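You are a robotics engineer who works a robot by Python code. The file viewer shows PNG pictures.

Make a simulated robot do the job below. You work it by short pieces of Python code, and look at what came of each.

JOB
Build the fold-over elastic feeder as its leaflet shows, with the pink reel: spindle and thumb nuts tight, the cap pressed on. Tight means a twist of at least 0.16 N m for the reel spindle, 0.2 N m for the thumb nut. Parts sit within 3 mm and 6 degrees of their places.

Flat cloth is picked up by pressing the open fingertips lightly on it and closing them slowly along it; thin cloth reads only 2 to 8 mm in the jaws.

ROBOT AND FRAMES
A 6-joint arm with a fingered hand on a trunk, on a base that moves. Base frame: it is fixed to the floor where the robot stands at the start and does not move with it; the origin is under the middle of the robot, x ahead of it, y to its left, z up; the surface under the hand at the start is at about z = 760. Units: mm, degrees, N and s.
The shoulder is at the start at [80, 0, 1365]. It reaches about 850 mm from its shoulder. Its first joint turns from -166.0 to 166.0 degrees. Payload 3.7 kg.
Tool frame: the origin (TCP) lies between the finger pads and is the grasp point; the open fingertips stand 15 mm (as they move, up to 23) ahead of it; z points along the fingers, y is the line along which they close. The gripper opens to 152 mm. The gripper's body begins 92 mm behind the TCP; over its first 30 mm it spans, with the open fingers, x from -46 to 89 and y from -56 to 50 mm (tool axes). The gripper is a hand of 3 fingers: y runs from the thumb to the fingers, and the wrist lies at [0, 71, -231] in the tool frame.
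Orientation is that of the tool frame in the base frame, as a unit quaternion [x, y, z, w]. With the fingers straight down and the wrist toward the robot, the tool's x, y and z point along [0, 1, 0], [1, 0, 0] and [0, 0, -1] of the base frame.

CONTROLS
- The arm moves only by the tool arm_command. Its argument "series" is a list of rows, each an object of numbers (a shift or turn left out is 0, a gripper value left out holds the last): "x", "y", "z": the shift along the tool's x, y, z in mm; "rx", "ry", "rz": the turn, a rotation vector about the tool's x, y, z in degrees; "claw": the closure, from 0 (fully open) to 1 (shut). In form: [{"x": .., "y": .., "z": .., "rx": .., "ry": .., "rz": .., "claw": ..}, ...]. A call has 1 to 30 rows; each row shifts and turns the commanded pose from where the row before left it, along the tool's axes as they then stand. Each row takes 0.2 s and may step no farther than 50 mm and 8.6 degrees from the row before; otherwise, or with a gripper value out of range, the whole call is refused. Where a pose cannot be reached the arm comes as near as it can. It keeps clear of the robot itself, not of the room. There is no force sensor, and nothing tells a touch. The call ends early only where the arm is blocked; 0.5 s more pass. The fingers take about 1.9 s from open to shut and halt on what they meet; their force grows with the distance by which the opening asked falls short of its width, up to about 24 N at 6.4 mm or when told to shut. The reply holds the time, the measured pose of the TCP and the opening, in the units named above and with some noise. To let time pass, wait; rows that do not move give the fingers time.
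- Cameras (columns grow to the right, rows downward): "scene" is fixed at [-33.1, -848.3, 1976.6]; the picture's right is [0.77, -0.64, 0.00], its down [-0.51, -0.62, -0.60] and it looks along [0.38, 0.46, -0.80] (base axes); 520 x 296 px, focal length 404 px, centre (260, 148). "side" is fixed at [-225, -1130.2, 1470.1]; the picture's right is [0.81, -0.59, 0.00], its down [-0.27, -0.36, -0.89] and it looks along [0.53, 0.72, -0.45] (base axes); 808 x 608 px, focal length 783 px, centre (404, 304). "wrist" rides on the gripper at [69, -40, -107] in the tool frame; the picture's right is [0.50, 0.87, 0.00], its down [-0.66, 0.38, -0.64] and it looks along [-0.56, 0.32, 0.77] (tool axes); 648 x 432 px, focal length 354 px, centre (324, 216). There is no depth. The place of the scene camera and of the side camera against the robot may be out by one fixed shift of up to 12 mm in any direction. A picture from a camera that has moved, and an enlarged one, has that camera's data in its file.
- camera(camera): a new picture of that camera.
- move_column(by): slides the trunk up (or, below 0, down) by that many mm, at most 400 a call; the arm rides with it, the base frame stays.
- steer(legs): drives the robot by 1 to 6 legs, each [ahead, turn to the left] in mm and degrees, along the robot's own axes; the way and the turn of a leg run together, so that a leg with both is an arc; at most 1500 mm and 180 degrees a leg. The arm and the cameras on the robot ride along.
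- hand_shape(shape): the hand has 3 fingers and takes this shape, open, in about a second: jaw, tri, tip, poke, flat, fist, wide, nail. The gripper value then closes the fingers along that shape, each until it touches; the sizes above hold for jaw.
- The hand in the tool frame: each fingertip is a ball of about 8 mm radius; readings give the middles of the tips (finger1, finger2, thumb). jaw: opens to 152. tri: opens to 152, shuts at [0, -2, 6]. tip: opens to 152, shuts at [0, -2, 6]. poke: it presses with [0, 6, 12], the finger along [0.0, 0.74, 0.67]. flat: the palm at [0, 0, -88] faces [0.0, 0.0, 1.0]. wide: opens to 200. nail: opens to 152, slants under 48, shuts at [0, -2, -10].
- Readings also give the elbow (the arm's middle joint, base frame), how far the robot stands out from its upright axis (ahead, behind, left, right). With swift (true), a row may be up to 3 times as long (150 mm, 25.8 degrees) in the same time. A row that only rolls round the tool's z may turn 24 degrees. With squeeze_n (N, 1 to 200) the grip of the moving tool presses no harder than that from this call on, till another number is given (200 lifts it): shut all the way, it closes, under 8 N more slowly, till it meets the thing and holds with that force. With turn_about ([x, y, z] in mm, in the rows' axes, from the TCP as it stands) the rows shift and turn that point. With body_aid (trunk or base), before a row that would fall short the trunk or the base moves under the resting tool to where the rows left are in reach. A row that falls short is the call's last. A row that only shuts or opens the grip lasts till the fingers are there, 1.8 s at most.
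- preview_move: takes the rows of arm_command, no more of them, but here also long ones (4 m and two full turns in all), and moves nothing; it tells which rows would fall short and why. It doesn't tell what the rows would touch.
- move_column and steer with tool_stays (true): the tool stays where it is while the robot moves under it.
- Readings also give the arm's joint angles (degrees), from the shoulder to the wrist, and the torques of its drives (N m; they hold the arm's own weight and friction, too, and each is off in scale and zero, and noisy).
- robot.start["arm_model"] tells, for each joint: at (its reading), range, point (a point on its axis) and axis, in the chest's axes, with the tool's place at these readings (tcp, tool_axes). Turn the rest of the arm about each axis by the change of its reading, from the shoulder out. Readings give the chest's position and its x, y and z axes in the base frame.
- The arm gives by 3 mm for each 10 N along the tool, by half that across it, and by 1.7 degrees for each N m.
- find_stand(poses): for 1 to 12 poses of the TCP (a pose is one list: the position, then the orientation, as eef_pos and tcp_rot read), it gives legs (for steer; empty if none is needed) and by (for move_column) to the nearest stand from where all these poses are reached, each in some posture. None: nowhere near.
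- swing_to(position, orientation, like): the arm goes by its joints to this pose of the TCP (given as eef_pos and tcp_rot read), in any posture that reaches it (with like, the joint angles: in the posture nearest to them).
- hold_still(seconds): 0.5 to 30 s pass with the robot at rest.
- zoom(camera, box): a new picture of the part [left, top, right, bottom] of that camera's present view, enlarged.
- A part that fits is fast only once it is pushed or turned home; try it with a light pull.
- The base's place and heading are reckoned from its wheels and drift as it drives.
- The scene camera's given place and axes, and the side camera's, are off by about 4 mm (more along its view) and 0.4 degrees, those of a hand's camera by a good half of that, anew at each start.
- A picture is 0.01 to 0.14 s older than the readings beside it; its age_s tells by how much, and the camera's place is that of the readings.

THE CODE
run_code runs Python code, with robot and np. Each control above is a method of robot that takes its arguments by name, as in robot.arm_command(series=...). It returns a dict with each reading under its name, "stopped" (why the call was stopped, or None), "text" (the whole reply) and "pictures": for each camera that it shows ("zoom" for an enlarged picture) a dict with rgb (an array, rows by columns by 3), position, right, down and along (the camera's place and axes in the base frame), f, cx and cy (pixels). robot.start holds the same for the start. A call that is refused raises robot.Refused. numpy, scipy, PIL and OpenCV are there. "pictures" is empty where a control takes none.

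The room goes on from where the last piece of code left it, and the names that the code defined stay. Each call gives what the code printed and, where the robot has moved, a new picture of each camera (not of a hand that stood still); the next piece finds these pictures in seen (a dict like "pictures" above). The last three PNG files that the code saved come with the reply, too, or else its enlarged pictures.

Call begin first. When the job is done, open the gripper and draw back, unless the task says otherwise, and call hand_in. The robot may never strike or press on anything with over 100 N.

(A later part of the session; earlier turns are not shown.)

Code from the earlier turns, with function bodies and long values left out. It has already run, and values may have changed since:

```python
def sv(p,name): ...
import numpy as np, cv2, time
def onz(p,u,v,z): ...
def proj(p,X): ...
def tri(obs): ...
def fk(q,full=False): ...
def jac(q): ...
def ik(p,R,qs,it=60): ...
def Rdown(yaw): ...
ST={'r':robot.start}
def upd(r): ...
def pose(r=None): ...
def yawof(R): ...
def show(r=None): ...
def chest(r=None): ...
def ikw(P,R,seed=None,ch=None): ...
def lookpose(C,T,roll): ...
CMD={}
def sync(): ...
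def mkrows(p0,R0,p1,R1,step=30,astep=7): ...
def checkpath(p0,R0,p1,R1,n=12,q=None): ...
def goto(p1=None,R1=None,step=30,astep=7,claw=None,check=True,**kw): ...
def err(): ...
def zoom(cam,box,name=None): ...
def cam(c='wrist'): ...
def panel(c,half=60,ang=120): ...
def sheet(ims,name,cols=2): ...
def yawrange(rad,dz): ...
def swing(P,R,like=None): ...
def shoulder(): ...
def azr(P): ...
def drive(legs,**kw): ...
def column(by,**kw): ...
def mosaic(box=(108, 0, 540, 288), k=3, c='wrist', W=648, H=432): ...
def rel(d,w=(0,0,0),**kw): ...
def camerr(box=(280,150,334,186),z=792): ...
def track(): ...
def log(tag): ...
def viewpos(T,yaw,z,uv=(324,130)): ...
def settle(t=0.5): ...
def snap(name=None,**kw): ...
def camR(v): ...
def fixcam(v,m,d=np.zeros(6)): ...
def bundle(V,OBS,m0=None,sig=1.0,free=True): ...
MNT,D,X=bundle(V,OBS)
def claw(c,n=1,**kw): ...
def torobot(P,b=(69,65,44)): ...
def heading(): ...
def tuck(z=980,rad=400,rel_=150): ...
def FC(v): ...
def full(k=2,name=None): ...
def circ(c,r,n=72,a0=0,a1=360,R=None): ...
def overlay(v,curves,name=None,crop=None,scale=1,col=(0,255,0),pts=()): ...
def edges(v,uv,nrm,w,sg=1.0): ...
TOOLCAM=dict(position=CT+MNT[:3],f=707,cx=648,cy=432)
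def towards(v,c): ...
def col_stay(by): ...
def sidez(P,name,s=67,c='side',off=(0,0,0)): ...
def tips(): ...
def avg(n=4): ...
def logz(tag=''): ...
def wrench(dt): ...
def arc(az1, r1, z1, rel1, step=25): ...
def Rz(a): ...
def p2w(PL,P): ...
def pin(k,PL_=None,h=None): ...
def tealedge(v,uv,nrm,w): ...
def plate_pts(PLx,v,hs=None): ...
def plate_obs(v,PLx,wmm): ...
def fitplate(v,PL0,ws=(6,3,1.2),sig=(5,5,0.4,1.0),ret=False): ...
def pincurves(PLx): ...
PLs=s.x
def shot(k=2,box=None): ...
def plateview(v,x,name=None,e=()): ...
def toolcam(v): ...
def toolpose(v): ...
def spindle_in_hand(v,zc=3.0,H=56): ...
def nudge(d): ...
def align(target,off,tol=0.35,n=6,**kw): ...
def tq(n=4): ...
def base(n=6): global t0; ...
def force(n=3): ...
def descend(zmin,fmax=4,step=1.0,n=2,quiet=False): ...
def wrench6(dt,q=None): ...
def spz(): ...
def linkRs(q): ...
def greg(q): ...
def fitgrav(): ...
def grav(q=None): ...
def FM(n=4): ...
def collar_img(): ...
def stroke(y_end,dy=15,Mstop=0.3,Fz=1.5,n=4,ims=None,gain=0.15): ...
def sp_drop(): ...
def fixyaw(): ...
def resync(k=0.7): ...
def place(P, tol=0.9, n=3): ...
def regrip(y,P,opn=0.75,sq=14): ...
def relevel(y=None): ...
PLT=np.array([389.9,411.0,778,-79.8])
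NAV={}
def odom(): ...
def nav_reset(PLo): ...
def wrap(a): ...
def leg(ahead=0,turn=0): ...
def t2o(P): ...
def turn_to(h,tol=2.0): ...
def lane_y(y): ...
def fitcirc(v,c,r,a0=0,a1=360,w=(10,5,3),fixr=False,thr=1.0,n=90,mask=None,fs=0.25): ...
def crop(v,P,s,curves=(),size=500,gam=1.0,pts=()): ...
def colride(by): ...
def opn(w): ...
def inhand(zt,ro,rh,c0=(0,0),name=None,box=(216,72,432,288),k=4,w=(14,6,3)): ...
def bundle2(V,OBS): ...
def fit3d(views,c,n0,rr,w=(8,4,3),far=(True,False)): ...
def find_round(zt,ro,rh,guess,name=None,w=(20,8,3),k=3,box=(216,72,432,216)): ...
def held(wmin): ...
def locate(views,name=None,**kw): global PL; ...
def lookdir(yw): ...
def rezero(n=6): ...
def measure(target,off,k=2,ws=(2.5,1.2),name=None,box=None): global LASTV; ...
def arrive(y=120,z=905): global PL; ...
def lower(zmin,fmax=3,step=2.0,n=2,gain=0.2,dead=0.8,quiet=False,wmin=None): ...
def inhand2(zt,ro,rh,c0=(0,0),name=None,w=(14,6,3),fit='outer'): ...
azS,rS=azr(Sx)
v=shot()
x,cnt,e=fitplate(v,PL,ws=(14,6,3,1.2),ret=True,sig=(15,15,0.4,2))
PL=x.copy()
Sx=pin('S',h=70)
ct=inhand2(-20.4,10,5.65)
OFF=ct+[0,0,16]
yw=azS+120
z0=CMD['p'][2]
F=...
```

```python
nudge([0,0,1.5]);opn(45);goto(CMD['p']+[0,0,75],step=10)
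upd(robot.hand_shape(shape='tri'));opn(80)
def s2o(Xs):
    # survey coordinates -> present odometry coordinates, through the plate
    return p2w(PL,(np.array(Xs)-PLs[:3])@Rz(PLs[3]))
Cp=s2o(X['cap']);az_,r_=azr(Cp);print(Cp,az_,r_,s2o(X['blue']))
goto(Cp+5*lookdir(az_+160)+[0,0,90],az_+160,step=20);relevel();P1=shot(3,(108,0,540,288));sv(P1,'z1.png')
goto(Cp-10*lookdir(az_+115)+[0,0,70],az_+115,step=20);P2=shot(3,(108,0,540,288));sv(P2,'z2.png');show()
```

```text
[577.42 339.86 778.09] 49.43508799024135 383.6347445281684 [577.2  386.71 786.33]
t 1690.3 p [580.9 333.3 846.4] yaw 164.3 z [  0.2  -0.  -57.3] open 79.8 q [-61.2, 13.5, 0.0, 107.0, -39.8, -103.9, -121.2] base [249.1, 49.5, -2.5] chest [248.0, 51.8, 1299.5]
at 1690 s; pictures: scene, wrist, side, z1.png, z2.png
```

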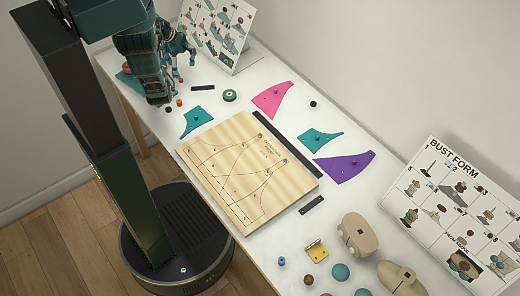

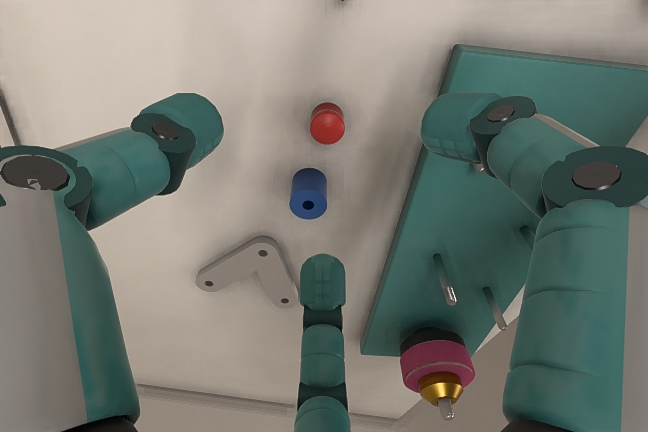

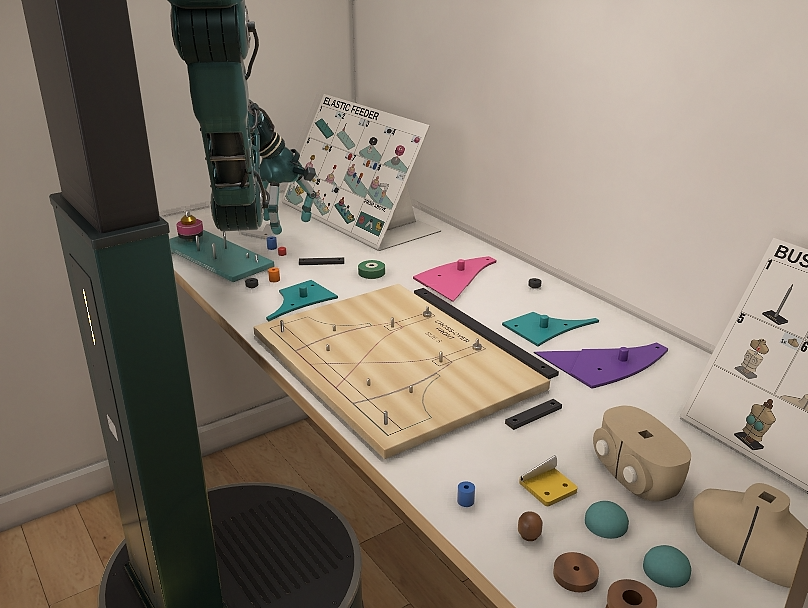

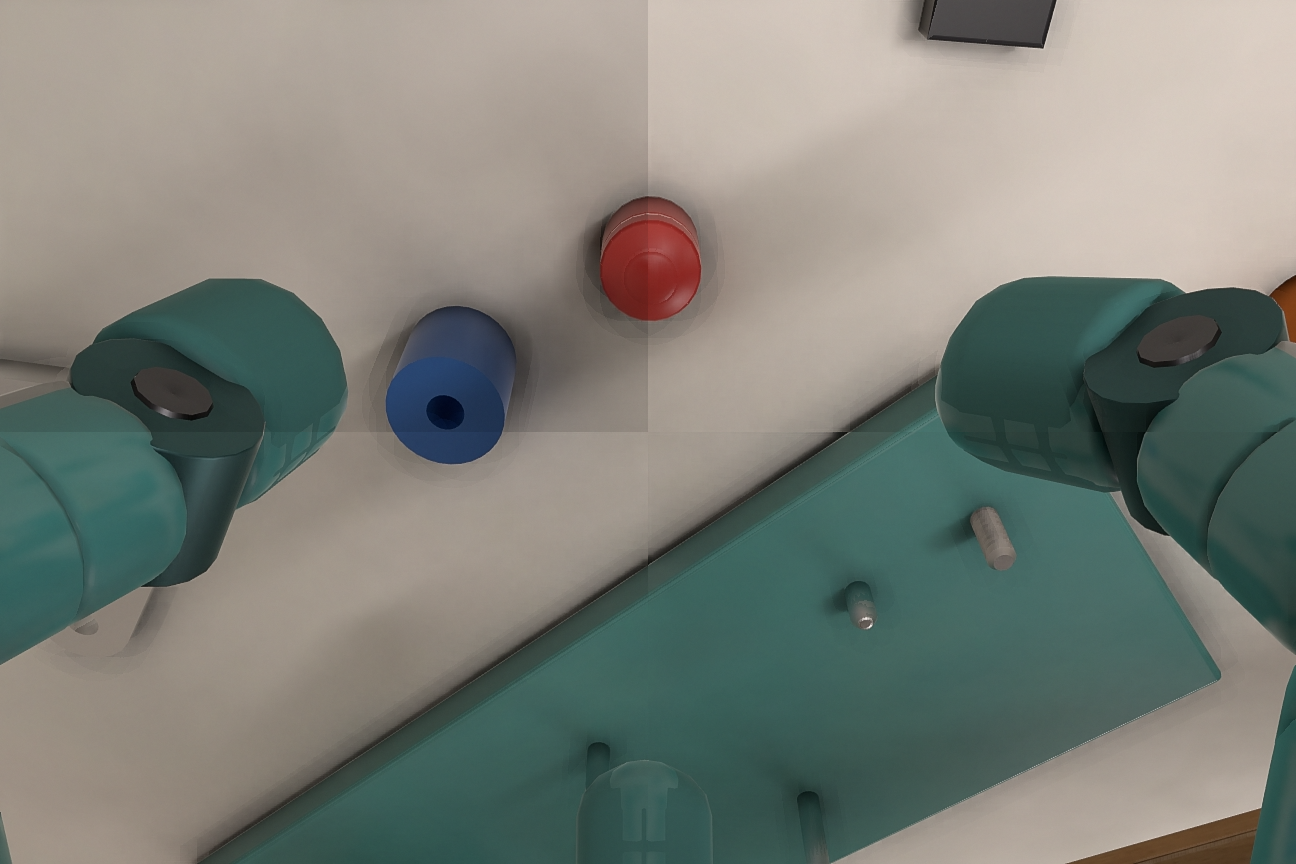

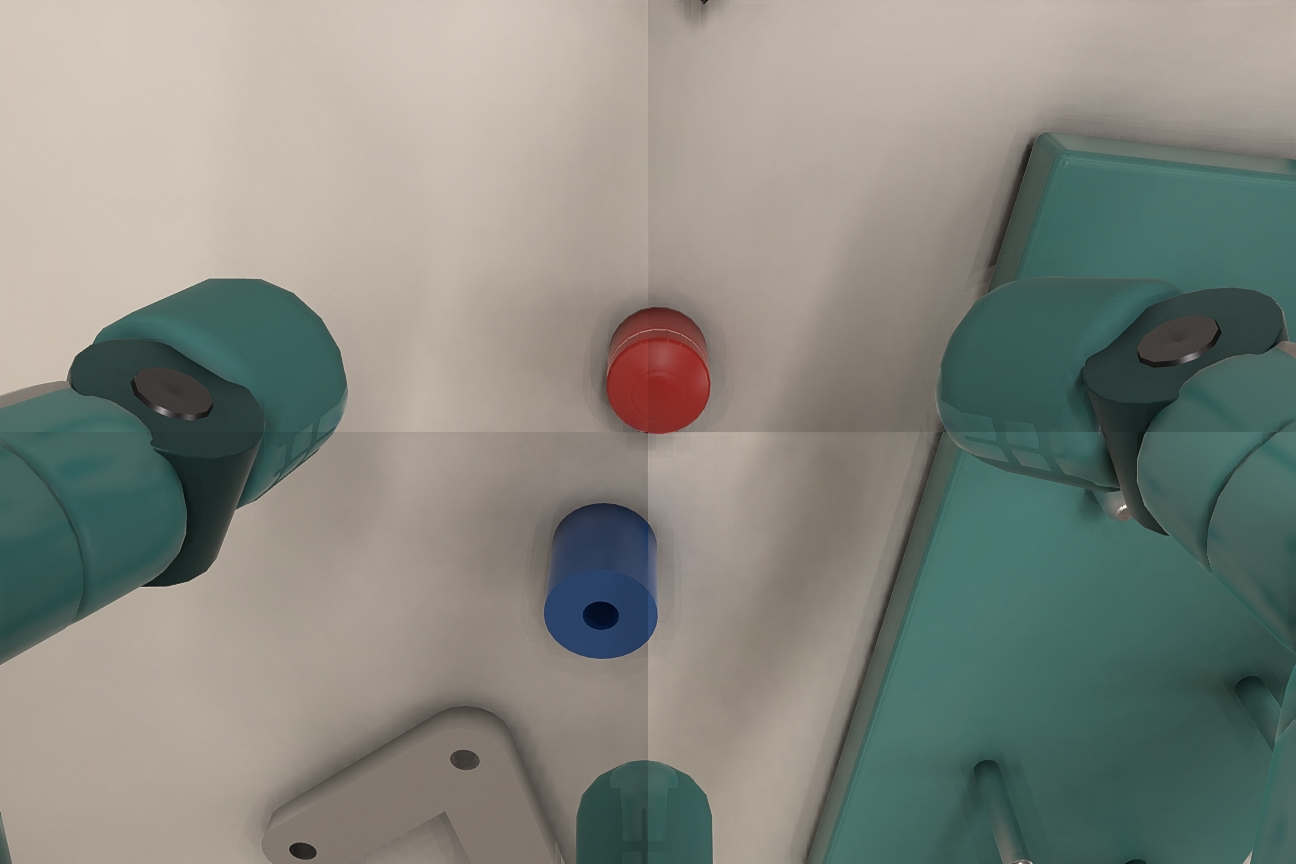

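```python
for zt in (775,777):
  for v in (P1,P2):
    c0=np.r_[Cp[:2],zt];a=towards(v,c0);c,r,q,e=fitcirc(v,c0,10,w=(12,6,3));cb=fitcirc(v,np.r_[c[:2],762],10,a-70,a+70,w=(6,3),fixr=True);print(c,r,q,cb[:3])
CP=np.r_[c[:2],0]
opn(34);goto(CP+[0,0,812],208,step=15);relevel();place(CP+[0,0,795])
c2,rel_=find_round(776,10,0,CP,w=(14,6,3),name='z1.png');nudge(np.r_[rel_[:2],0]);rezero(4)
descend(777,2,step=4,n=2)
c2,rel_=find_round(776,10,0,CP,w=(14,6,3))
if np.linalg.norm(rel_[:2])>0.8: nudge(np.r_[rel_[:2],0])
zoom('wrist',[216,108,432,252],'z2.png');show()
```

```text
[576.89 340.05 775.  ] 9.49 0.99 (array([576.63, 340.46, 762.  ]), 10.0, 0.83)
[576.37 339.91 775.  ] 9.99 0.77 (array([575.97, 340.98, 762.  ]), 10.0, 0.93)
[577.53 339.68 777.  ] 9.39 1.0 (array([576.65, 340.46, 762.  ]), 10.0, 0.83)
[576.58 339.01 777.  ] 9.81 0.78 (array([577.48, 339.32, 762.  ]), 10.0, 0.62)
hole [576.58 339.01 776.  ] 0 outer [577.71 340.02 776.  ] 9.46 1.0 rel [  1.08   0.4  -18.9 ]
z 791.0 meas 791.8 F [ 0.18  0.23 -0.63]
z 787.0 meas 785.5 F [-0.04  0.12  0.23]
z 783.0 meas 781.6 F [ 0.06  0.29 -0.17]
z 779.0 meas 779.7 F [ 0.1   0.04 -0.35]
z 777.0 meas 776.6 F [ 0.04  0.07 -0.26]
hole [576.58 339.01 776.  ] 0 outer [577.44 340.12 776.  ] 9.43 0.97 rel [ 0.18 -0.09 -0.42]
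t 1708.2 p [577.2 340.  776.6] yaw -152.0 z [  0.3   0.1 -57.3] open 34.8 q [-56.8, 4.2, 0.0, 103.5, -17.8, -71.5, -153.3] base [249.1, 49.5, -2.5] chest [248.0, 51.6, 1299.5]
at 1708 s; pictures: scene, wrist, side, z1.png, z2.png
```

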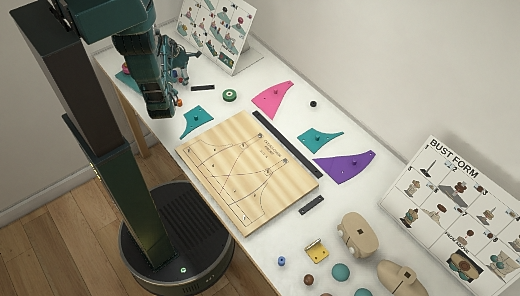

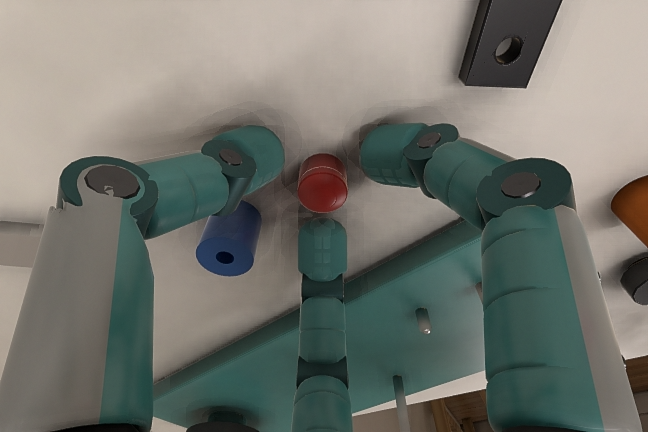

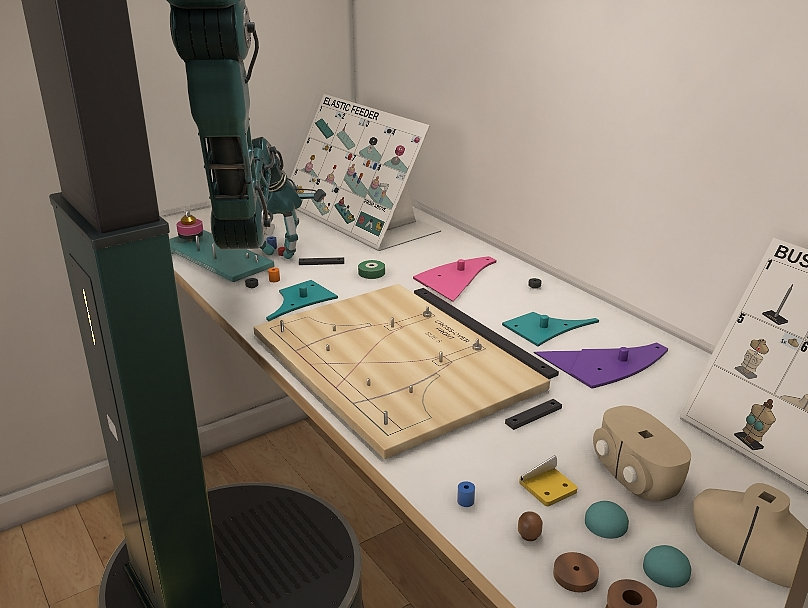

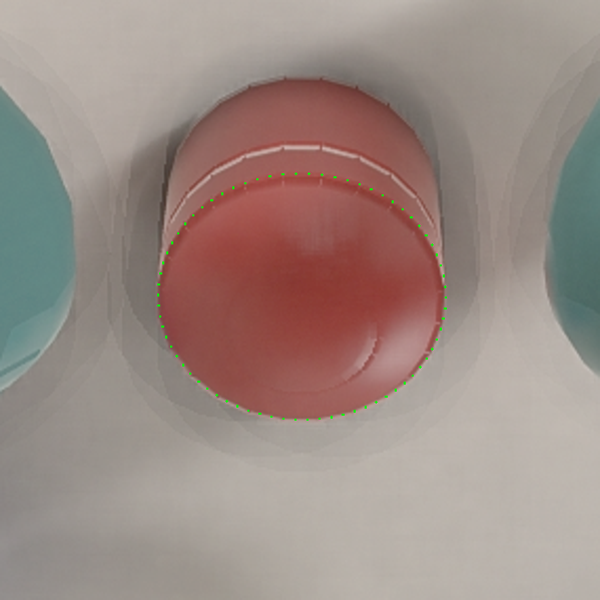

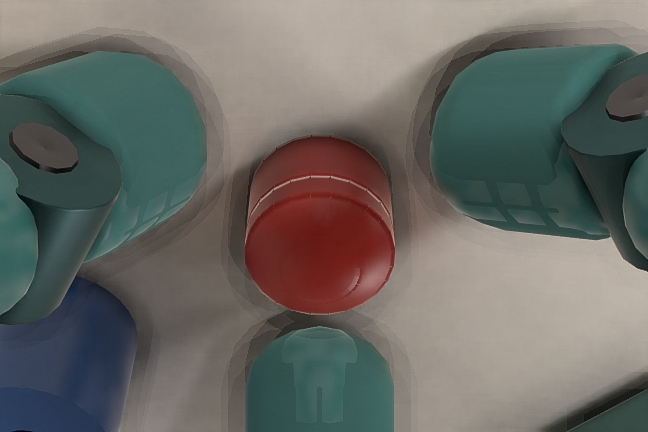

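```python
def cyl_inhand(zt,r,h,c0=(0,0),name=None,arc_=55):
    t=toolcam(shot(3,(216,108,432,252)));c,rr,q,e=fitcirc(t,[c0[0],c0[1],zt],r,w=(12,6,3),fixr=True,fs=.15);c1,r1,q1,e=fitcirc(t,c,r,w=(3,),fs=.15)
    cb,rb,qb,e=fitcirc(t,c+[0,0,h],r,-30-arc_,-30+arc_,w=(6,3),fixr=True)
    print('top',c,q,'free r',r1,'bottom',cb,qb,'tilt',np.degrees((cb-c)[:2]/h),'open',ST['r']['opening'])
    if name: crop(t,c+[0,0,h/2],r*1.6+6,[circ(c,r),circ(cb,r)],600,.7).save(name)
    return c,cb
cyl_inhand(0.3,9.45,14)
claw(1.0,squeeze_n=5);claw(1.0,squeeze_n=14);settle();print(tips());cyl_inhand(0.3,9.45,14)
goto(CMD['p']+[0,0,20],step=4,check=False);c,cb=cyl_inhand(0.3,9.45,14,name='z1.png');held(10)
goto(CMD['p']+[0,0,85],step=12)
yw=azS+120;Sx=pin('S',h=70);goto(Sx+[0,0,40],yw,step=15,astep=4);relevel();c,cb=cyl_inhand(0.3,9.45,14);OFF=cb.copy()
goto(Sx-Rdown(yw)@OFF+[0,0,10],yw,step=8);goto(CMD['p']-[0,0,6],step=2.5)
er=align(lambda x:pin('S',x,70),OFF,tol=0.4,n=5,name='z2.png')
```

```text
top [ 0.19 -0.18  0.3 ] 0.99 free r 9.45 bottom [-0.25  0.02 14.3 ] 1.0 tilt [-1.79  0.81] open 34.8
[[ 13.8   7.5   5. ]
 [-14.3   8.6   5.4]
 [  0.6 -11.8   6.1]]
top [-1.3   0.16  0.3 ] 0.71 free r 9.4 bottom [-1.49 -0.58 14.3 ] 0.56 tilt [-0.79 -3.04] open 15.4
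top [-0.87 -0.06  0.3 ] 0.63 free r 9.53 bottom [-0.66 -0.77 14.3 ] 0.57 tilt [ 0.87 -2.93] open 15.6
top [-1.67  0.29  0.3 ] 0.54 free r 9.47 bottom [-2.18  1.   14.3 ] 0.57 tilt [-2.07  2.93] open 15.0
align [-0.38 -0.03 -3.51] plate [452.65 416.5  778.07 -81.35] {(0, -1): 44, (-1, 0): 22}
at 1723 s; pictures: scene, wrist, side, z1.png, z2.png
```

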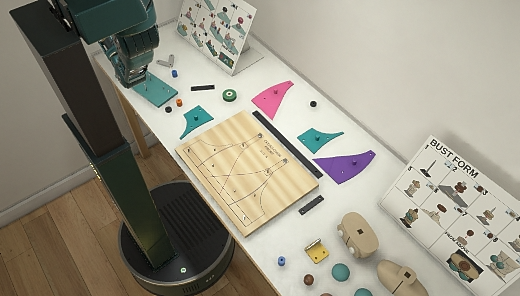

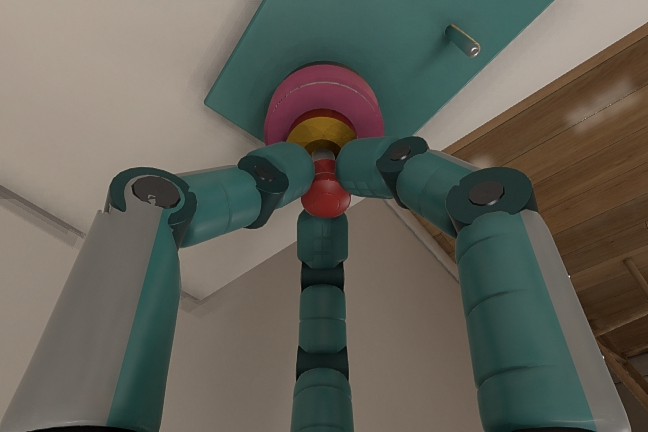

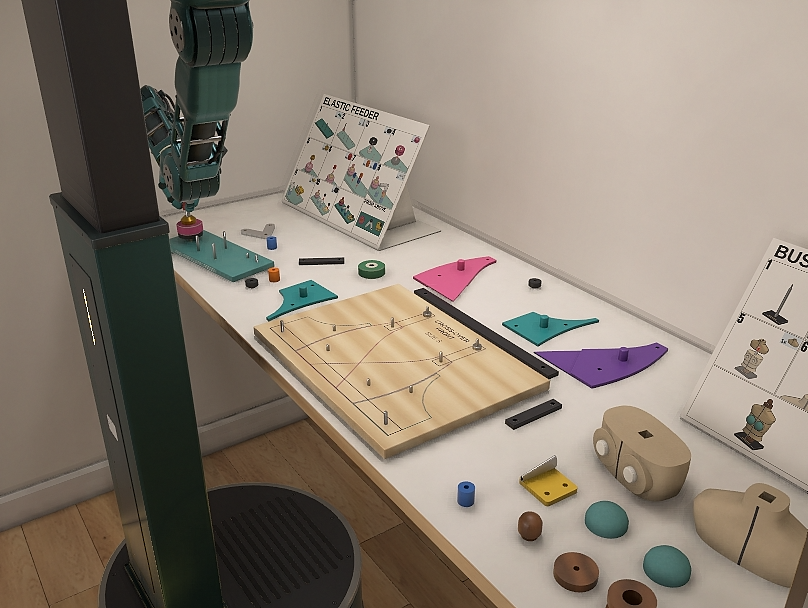

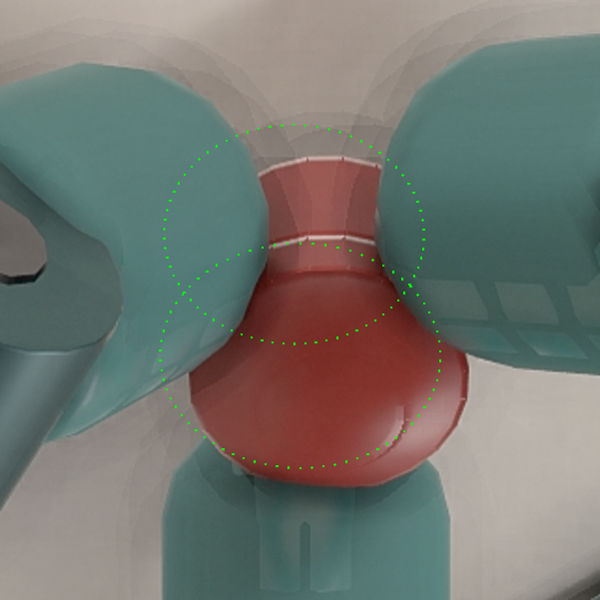

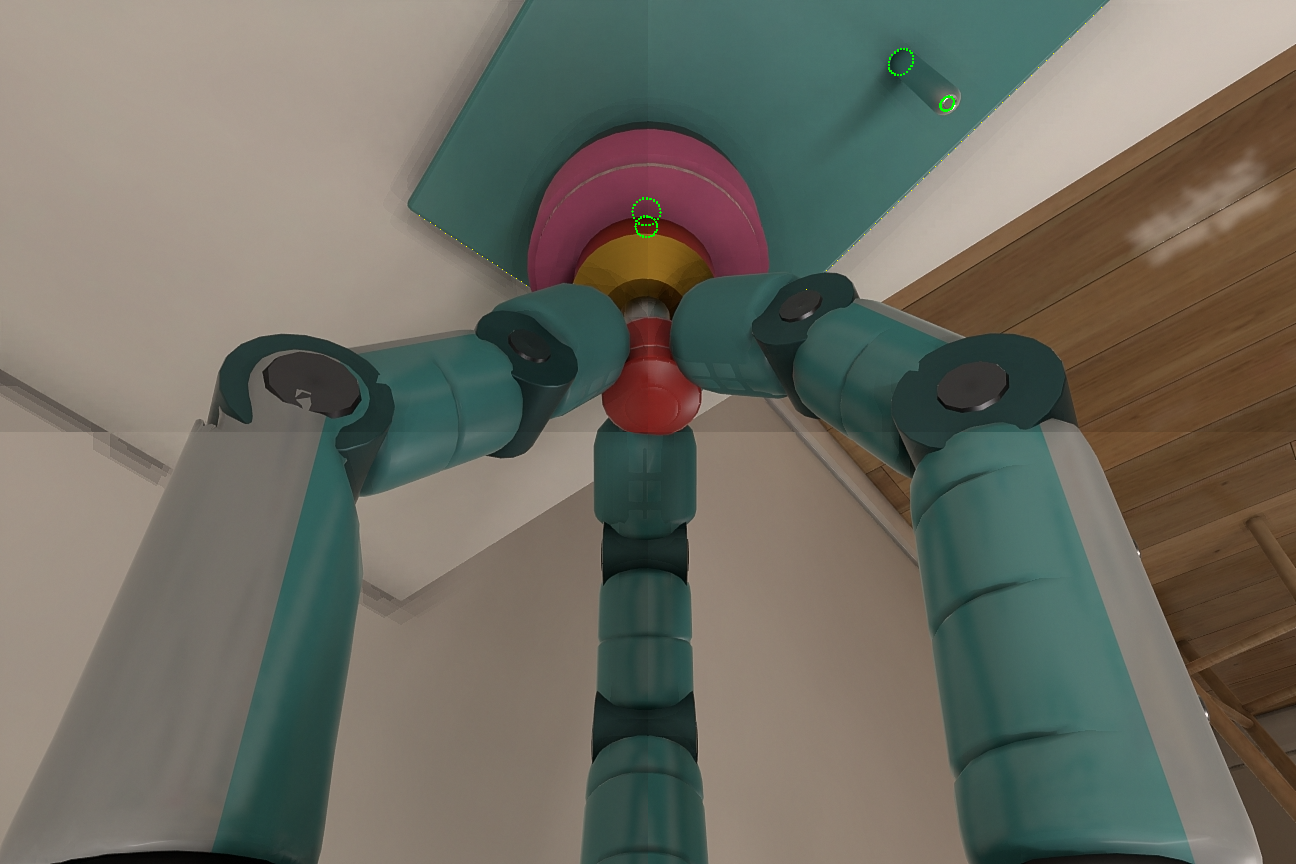

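```python
t=toolcam(shot(6,(270,144,378,216+0)));t=toolcam(shot(5,(259.2,144,388.8,230.4)))
c0=onz(TOOLCAM,652,394,0.3);print(c0)
c,rr,q,e=fitcirc(t,c0,9.45,70,230,w=(8,4),fixr=True,fs=.1);print(c,q,fitcirc(t,c,9.45,70,230,w=(3,),fs=.1)[:3])
cb,rb,qb,e2=fitcirc(t,c+[0,0,14],9.45,-30-22,-30+22,w=(14,5),fixr=True,fs=.1);print(cb,qb,np.degrees((cb-c)[:2]/14))
overlay(t,[circ(c,9.45),circ(c+[0,0,14],9.45)],'z1.png',scale=2)
```

```text
[-0.71  1.81  0.3 ]
[-1.77  2.39  0.3 ] 0.74 (array([-1.7 ,  2.34,  0.3 ]), 9.54, 0.88)
[-1.76  2.49 14.3 ] 0.94 [0.06 0.4 ]
at 1724 s; pictures: scene, wrist, side, z1.png
```

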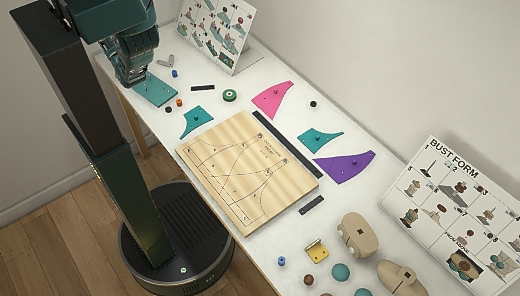

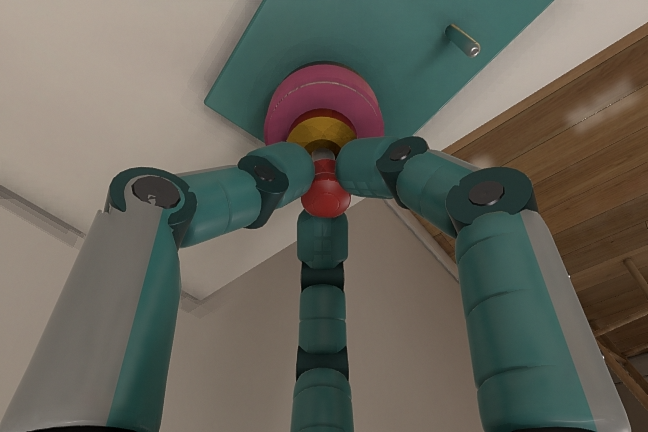

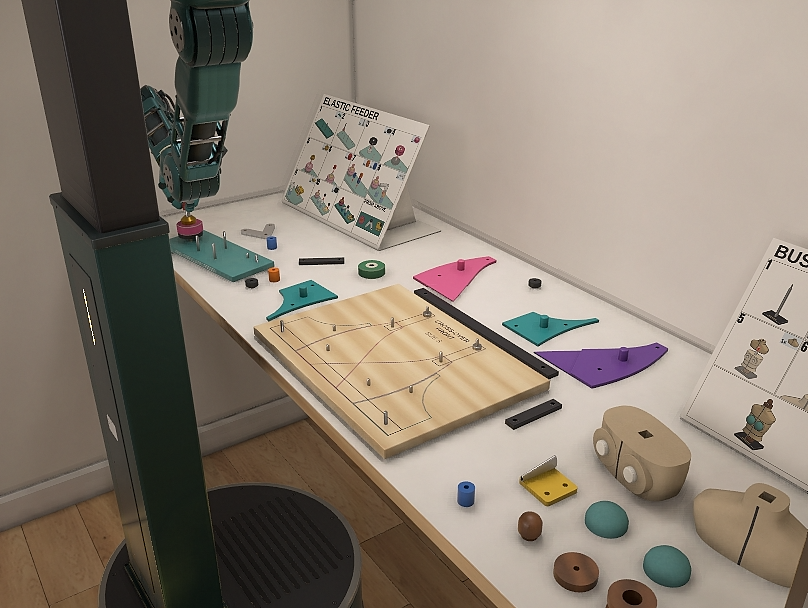

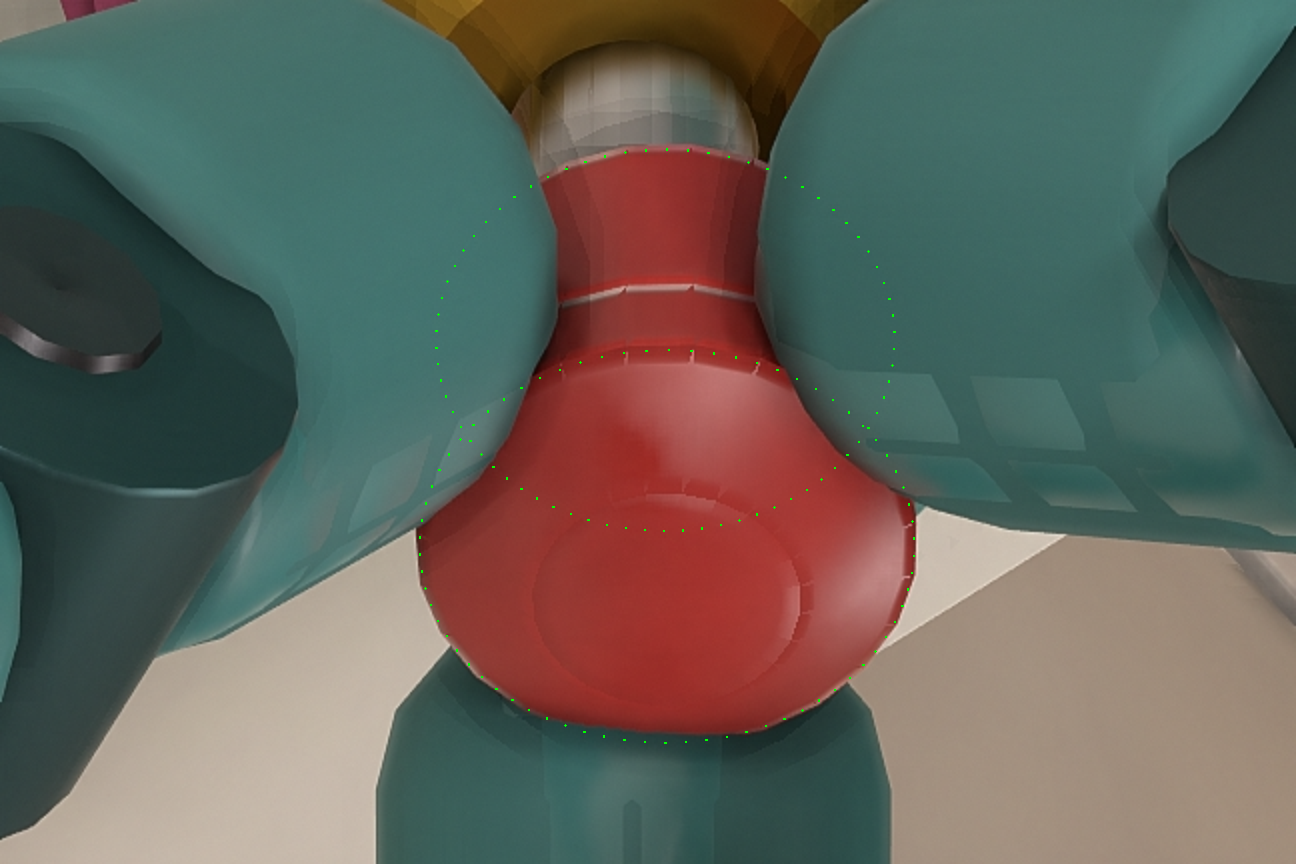

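```python
import inspect
show()
print(cb, OFF, yw, PL)
```

```text
t 1724.3 p [439.7 512.4 866.1] yaw -163.5 z [  0.   -0.2 -57.3] open 15.8 q [-86.7, 28.8, 0.0, 86.3, -36.8, -96.1, -122.7] base [249.1, 49.5, -2.5] chest [248.0, 51.7, 1299.5]
[-1.76  2.49 14.3 ] [-2.18  1.   14.3 ] 196.79647388033538 [452.43 415.96 778.   -81.4 ]
at 1724 s; pictures: none, as the robot has not moved
```

```python
OFF=cb.copy()
er=align(lambda x:pin('S',x,70),OFF,tol=.4,name='z1.png')
show()
sidez([400,490,855],'z2.png',s=50)
```

```text
align [ 0.9   0.74 -3.58] plate [452.65 416.44 778.05 -81.33] {(0, -1): 44, (-1, 0): 22}
align [ 0.71 -0.79 -2.57] plate [451.65 415.25 778.1  -81.39] {(0, -1): 43, (-1, 0): 23}
align [ 0.74 -0.77 -2.54] plate [451.68 415.21 778.08 -81.39] {(0, -1): 43, (-1, 0): 22}
align [-0.23 -0.09 -2.54] plate [452.09 415.79 778.08 -81.47] {(0, -1): 44, (-1, 0): 22}
t 1728.4 p [440.9 512.2 865.1] yaw -163.5 z [  0.   -0.2 -57.3] open 15.8 q [-86.5, 28.9, 0.0, 86.1, -36.7, -95.9, -122.8] base [249.1, 49.5, -2.5] chest [248.0, 51.7, 1299.5]
at 1728 s; pictures: scene, wrist, side, z1.png, z2.png
```

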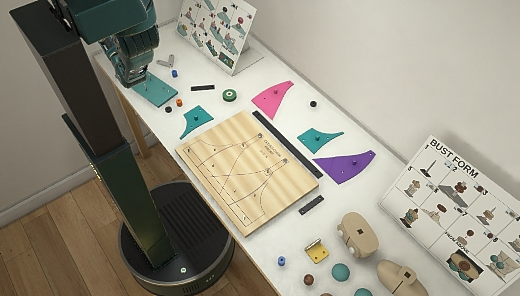

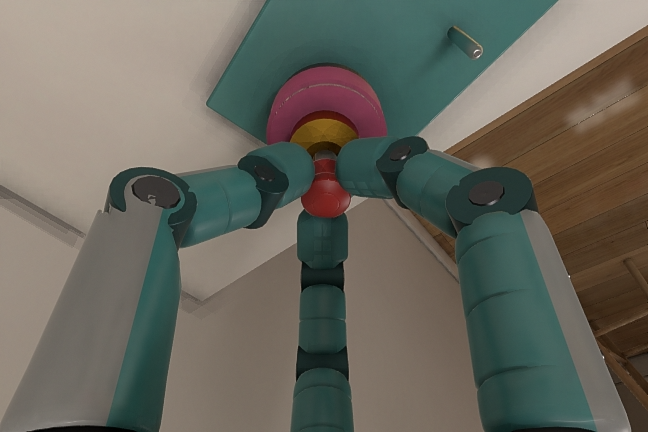

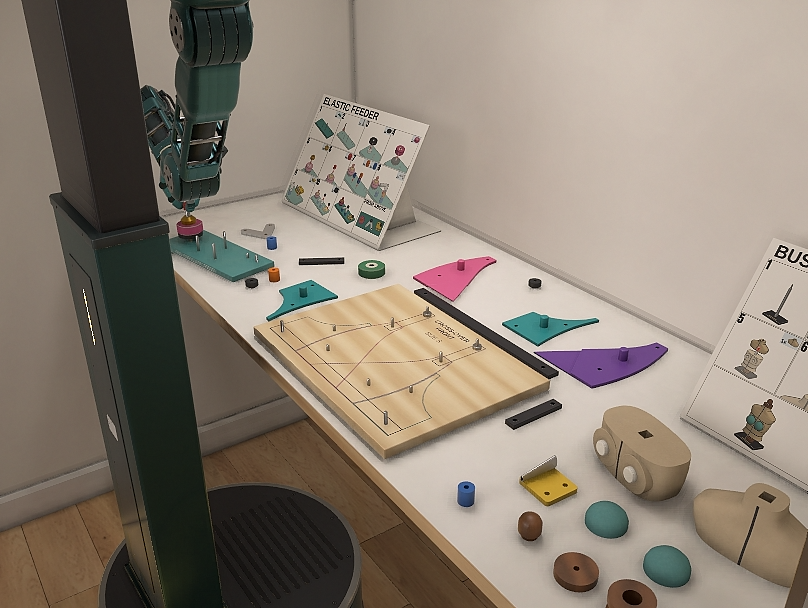

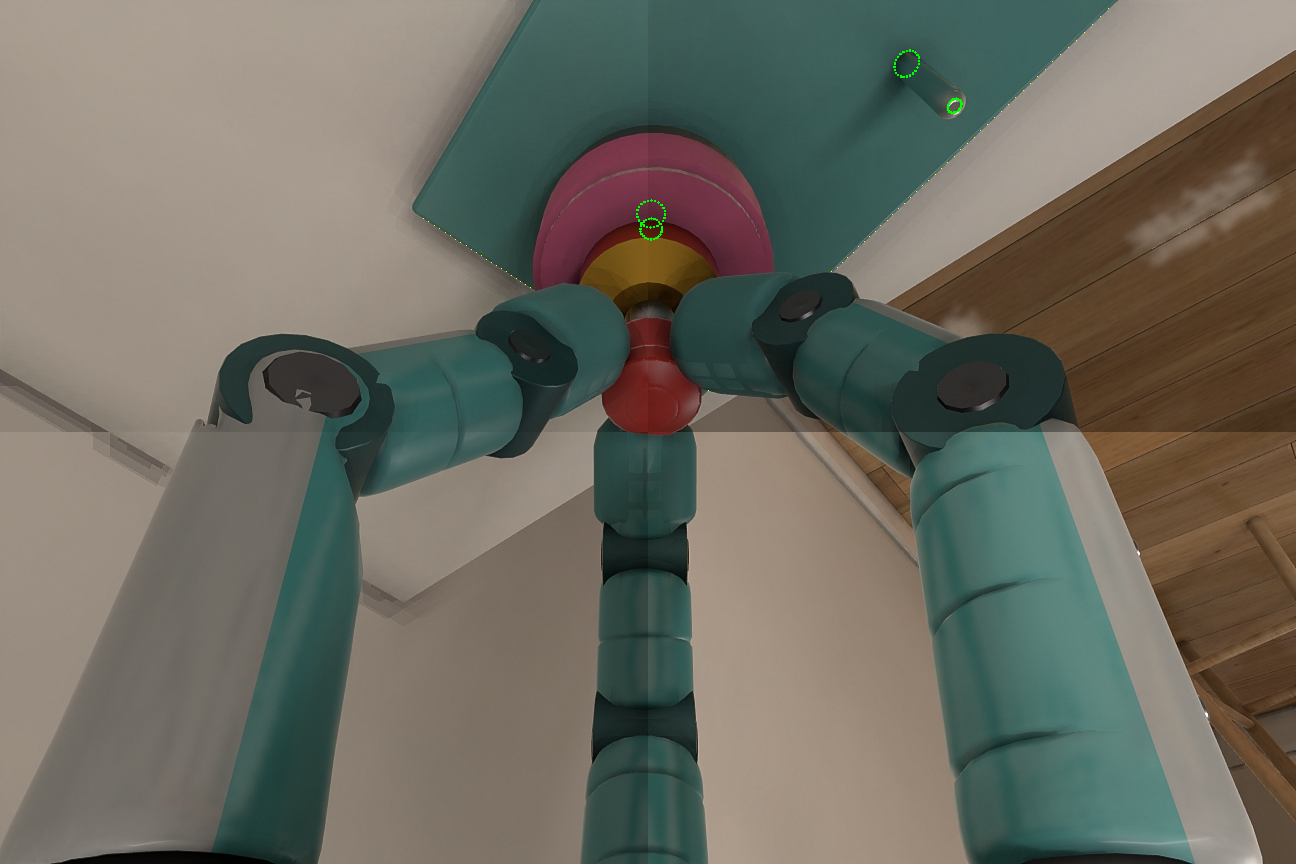

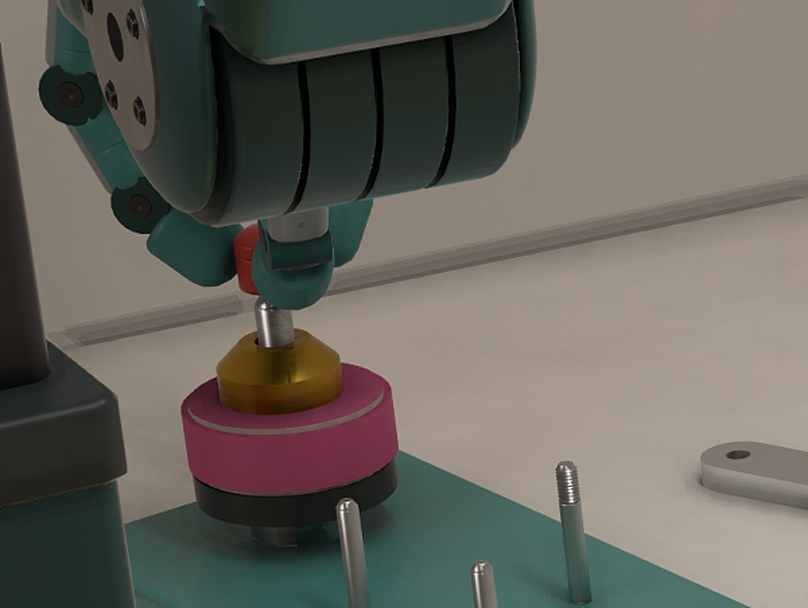

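```python
rezero()
print(CMD['p'])
F=lower(CMD['p'][2]-13,fmax=5,step=1.0)
show()
sidez([400,490,850],'z2.png',s=50)
```

```text
[441.41 510.55 866.3 ]
z 865.3 [440.5 512.1 864.2] F [ 0.33 -0.09 -0.63] 15.5
z 864.3 [441.7 511.3 862.6] F [-0.38  0.27  0.61] 16.0
z 863.3 [441.2 511.2 861.6] F [-0.05 -0.4   0.22] 15.6
z 862.3 [441.  512.1 861.9] F [-0.53 -0.67  0.49] 15.8
z 861.3 [441.  512.1 861.8] F [-0.4   0.28  0.13] 15.8
z 860.3 [440.2 511.5 861.8] F [-0.16 -0.54  0.17] 15.7
z 859.3 [440.7 511.2 860. ] F [0.25 1.24 0.68] 16.1
z 858.3 [439.6 512.7 857.4] F [-1.27  1.09 -0.13] 16.1
z 857.3 [440.7 511.8 855.8] F [-1.27  2.11  0.52] 15.8
z 856.3 [441.  512.4 855.9] F [-0.46 -0.37  0.8 ] 15.7
z 855.3 [439.6 512.  855.2] F [ 0.17 -0.06  0.64] 15.8
z 854.3 [439.9 512.3 855.1] F [-0.44 -0.55  0.18] 15.8
z 853.3 [440.6 512.9 853.3] F [-0.2   0.14  0.29] 14.3
t 1756.6 p [440.6 512.9 853.3] yaw -163.5 z [  0.   -0.2 -57.3] open 14.3 q [-86.6, 28.5, 0.0, 84.2, -36.6, -94.1, -121.3] base [249.1, 49.5, -2.5] chest [248.9, 50.4, 1298.1]
at 1757 s; pictures: scene, wrist, side, z2.png
```

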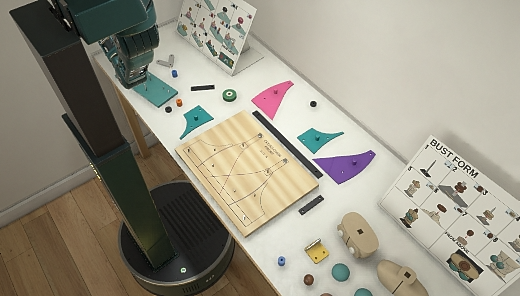

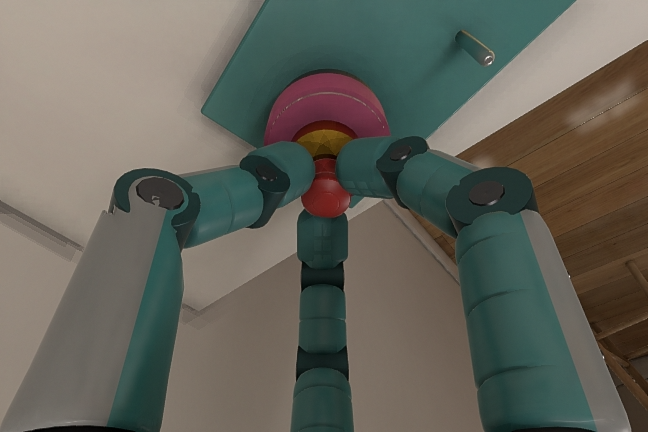

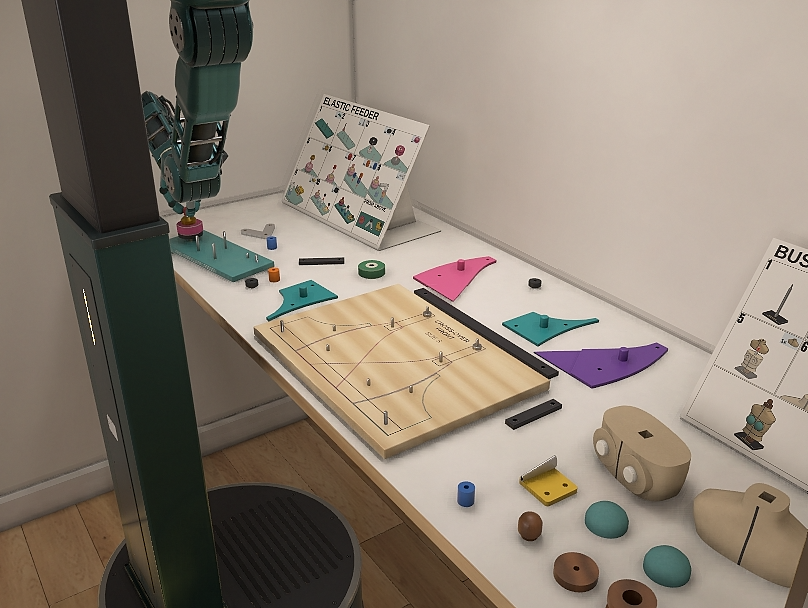

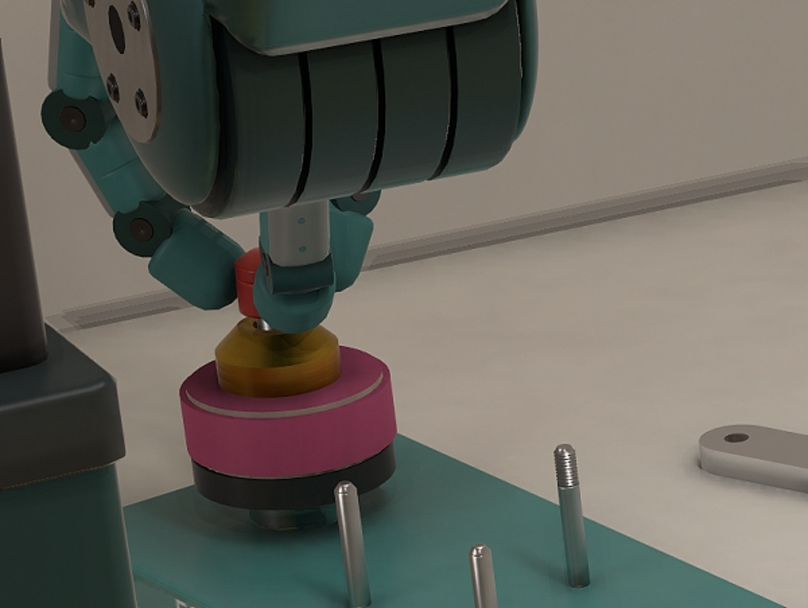

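```python
F=lower(CMD['p'][2]-9,fmax=6,step=0.7,n=4)
show()
sidez([400,490,845],'z2.png',s=50)
```

```text
z 852.6 [440.4 513.6 853. ] F [-0.78  1.09  0.61] 14.9
z 851.9 [440.6 513.1 851.3] F [0.08 0.23 1.45] 15.7
z 851.2 [440.6 513.1 851.3] F [-0.49  0.13  0.98] 15.6
z 850.5 [440.6 513.2 851.3] F [-0.21  0.28  0.62] 15.5
z 849.8 [440.3 512.6 850.3] F [-0.24  0.93  1.79] 16.3
z 849.1 [440.4 513.3 849.7] F [-0.93  1.71  3.36] 16.8
z 848.4 [440.2 513.5 849.4] F [0.38 0.73 3.5 ] 16.9
z 847.7 [440.6 513.4 849.5] F [0.09 1.17 3.5 ] 16.9
z 847.0 [440.7 513.2 849.8] F [-0.98 -0.16  4.38] 16.1
z 846.3 [440.7 512.9 849.6] F [-0.74  1.02  4.18] 16.3
z 845.6 [440.  512.3 849.2] F [-0.08  0.12  4.61] 16.5
z 844.9 [441.  514.  848.2] F [ 0.28 -0.32  6.33] 15.9
stop F [ 0.2  -0.05  5.68]
t 1796.5 p [440.9 513.9 848.1] yaw -163.3 z [  0.1   0.2 -57.3] open 16.3 q [-86.7, 28.4, 0.0, 83.0, -36.6, -93.0, -120.4] base [249.1, 49.5, -2.5] chest [247.6, 49.4, 1299.2]
at 1796 s; pictures: scene, wrist, side, z2.png
```

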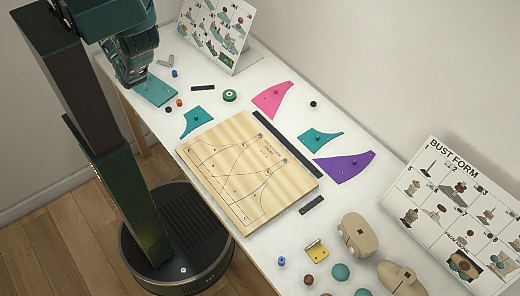

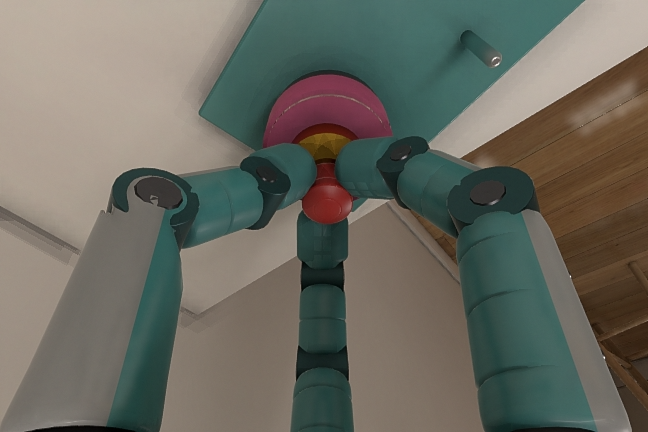

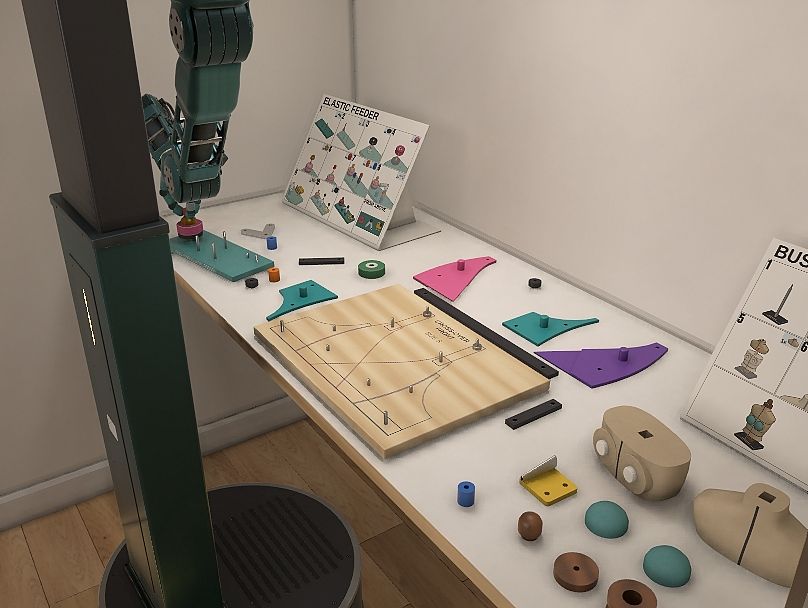

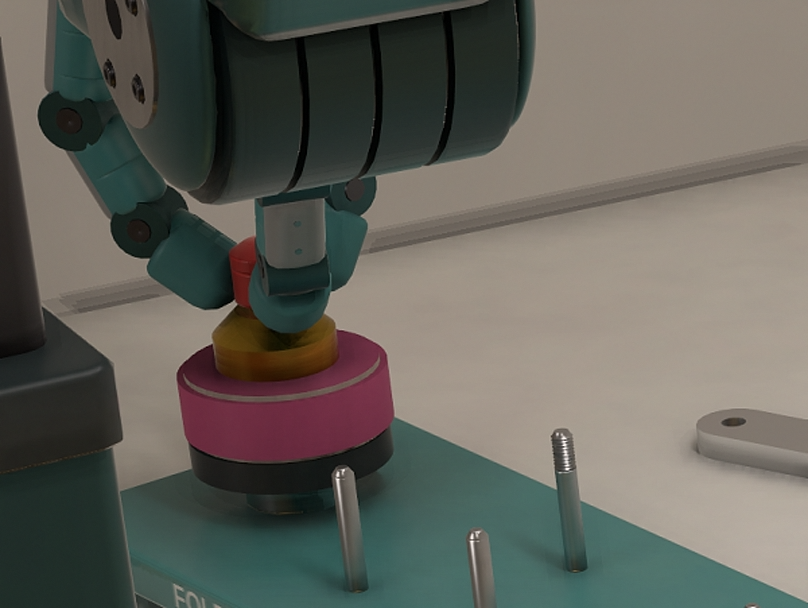

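```python
nudge([0,0,3.0])
claw(0.7);settle()
resync(1.0)
Pc=pose()[0].copy();print(Pc)
goto(CMD['p']+[0,0,35],step=8,check=False);settle()
v0=shot(3,(216,72,432,216))
x,cnt,e=fitplate(shot(),PL,ws=(2.5,1.2),ret=True,sig=(1.5,1.5,1.2,0.25));print(x,cnt)
c=pin('S',x,70)
crop(v0,c,30,[],700,.6).save('z1.png')
sidez([400,490,845],'z2.png',s=35)
show()
```

```text
[439.8 514.9 848. ]
[451.93 415.36 778.02 -81.48] {(0, -1): 48, (-1, 0): 30}
t 1802.0 p [437.5 514.1 882.1] yaw -163.3 z [  0.   -0.  -57.3] open 45.8 q [-86.8, 30.2, 0.0, 87.7, -37.0, -98.4, -124.3] base [249.1, 49.5, -2.5] chest [249.1, 49.8, 1298.4]
at 1802 s; pictures: scene, wrist, side, z1.png, z2.png
```

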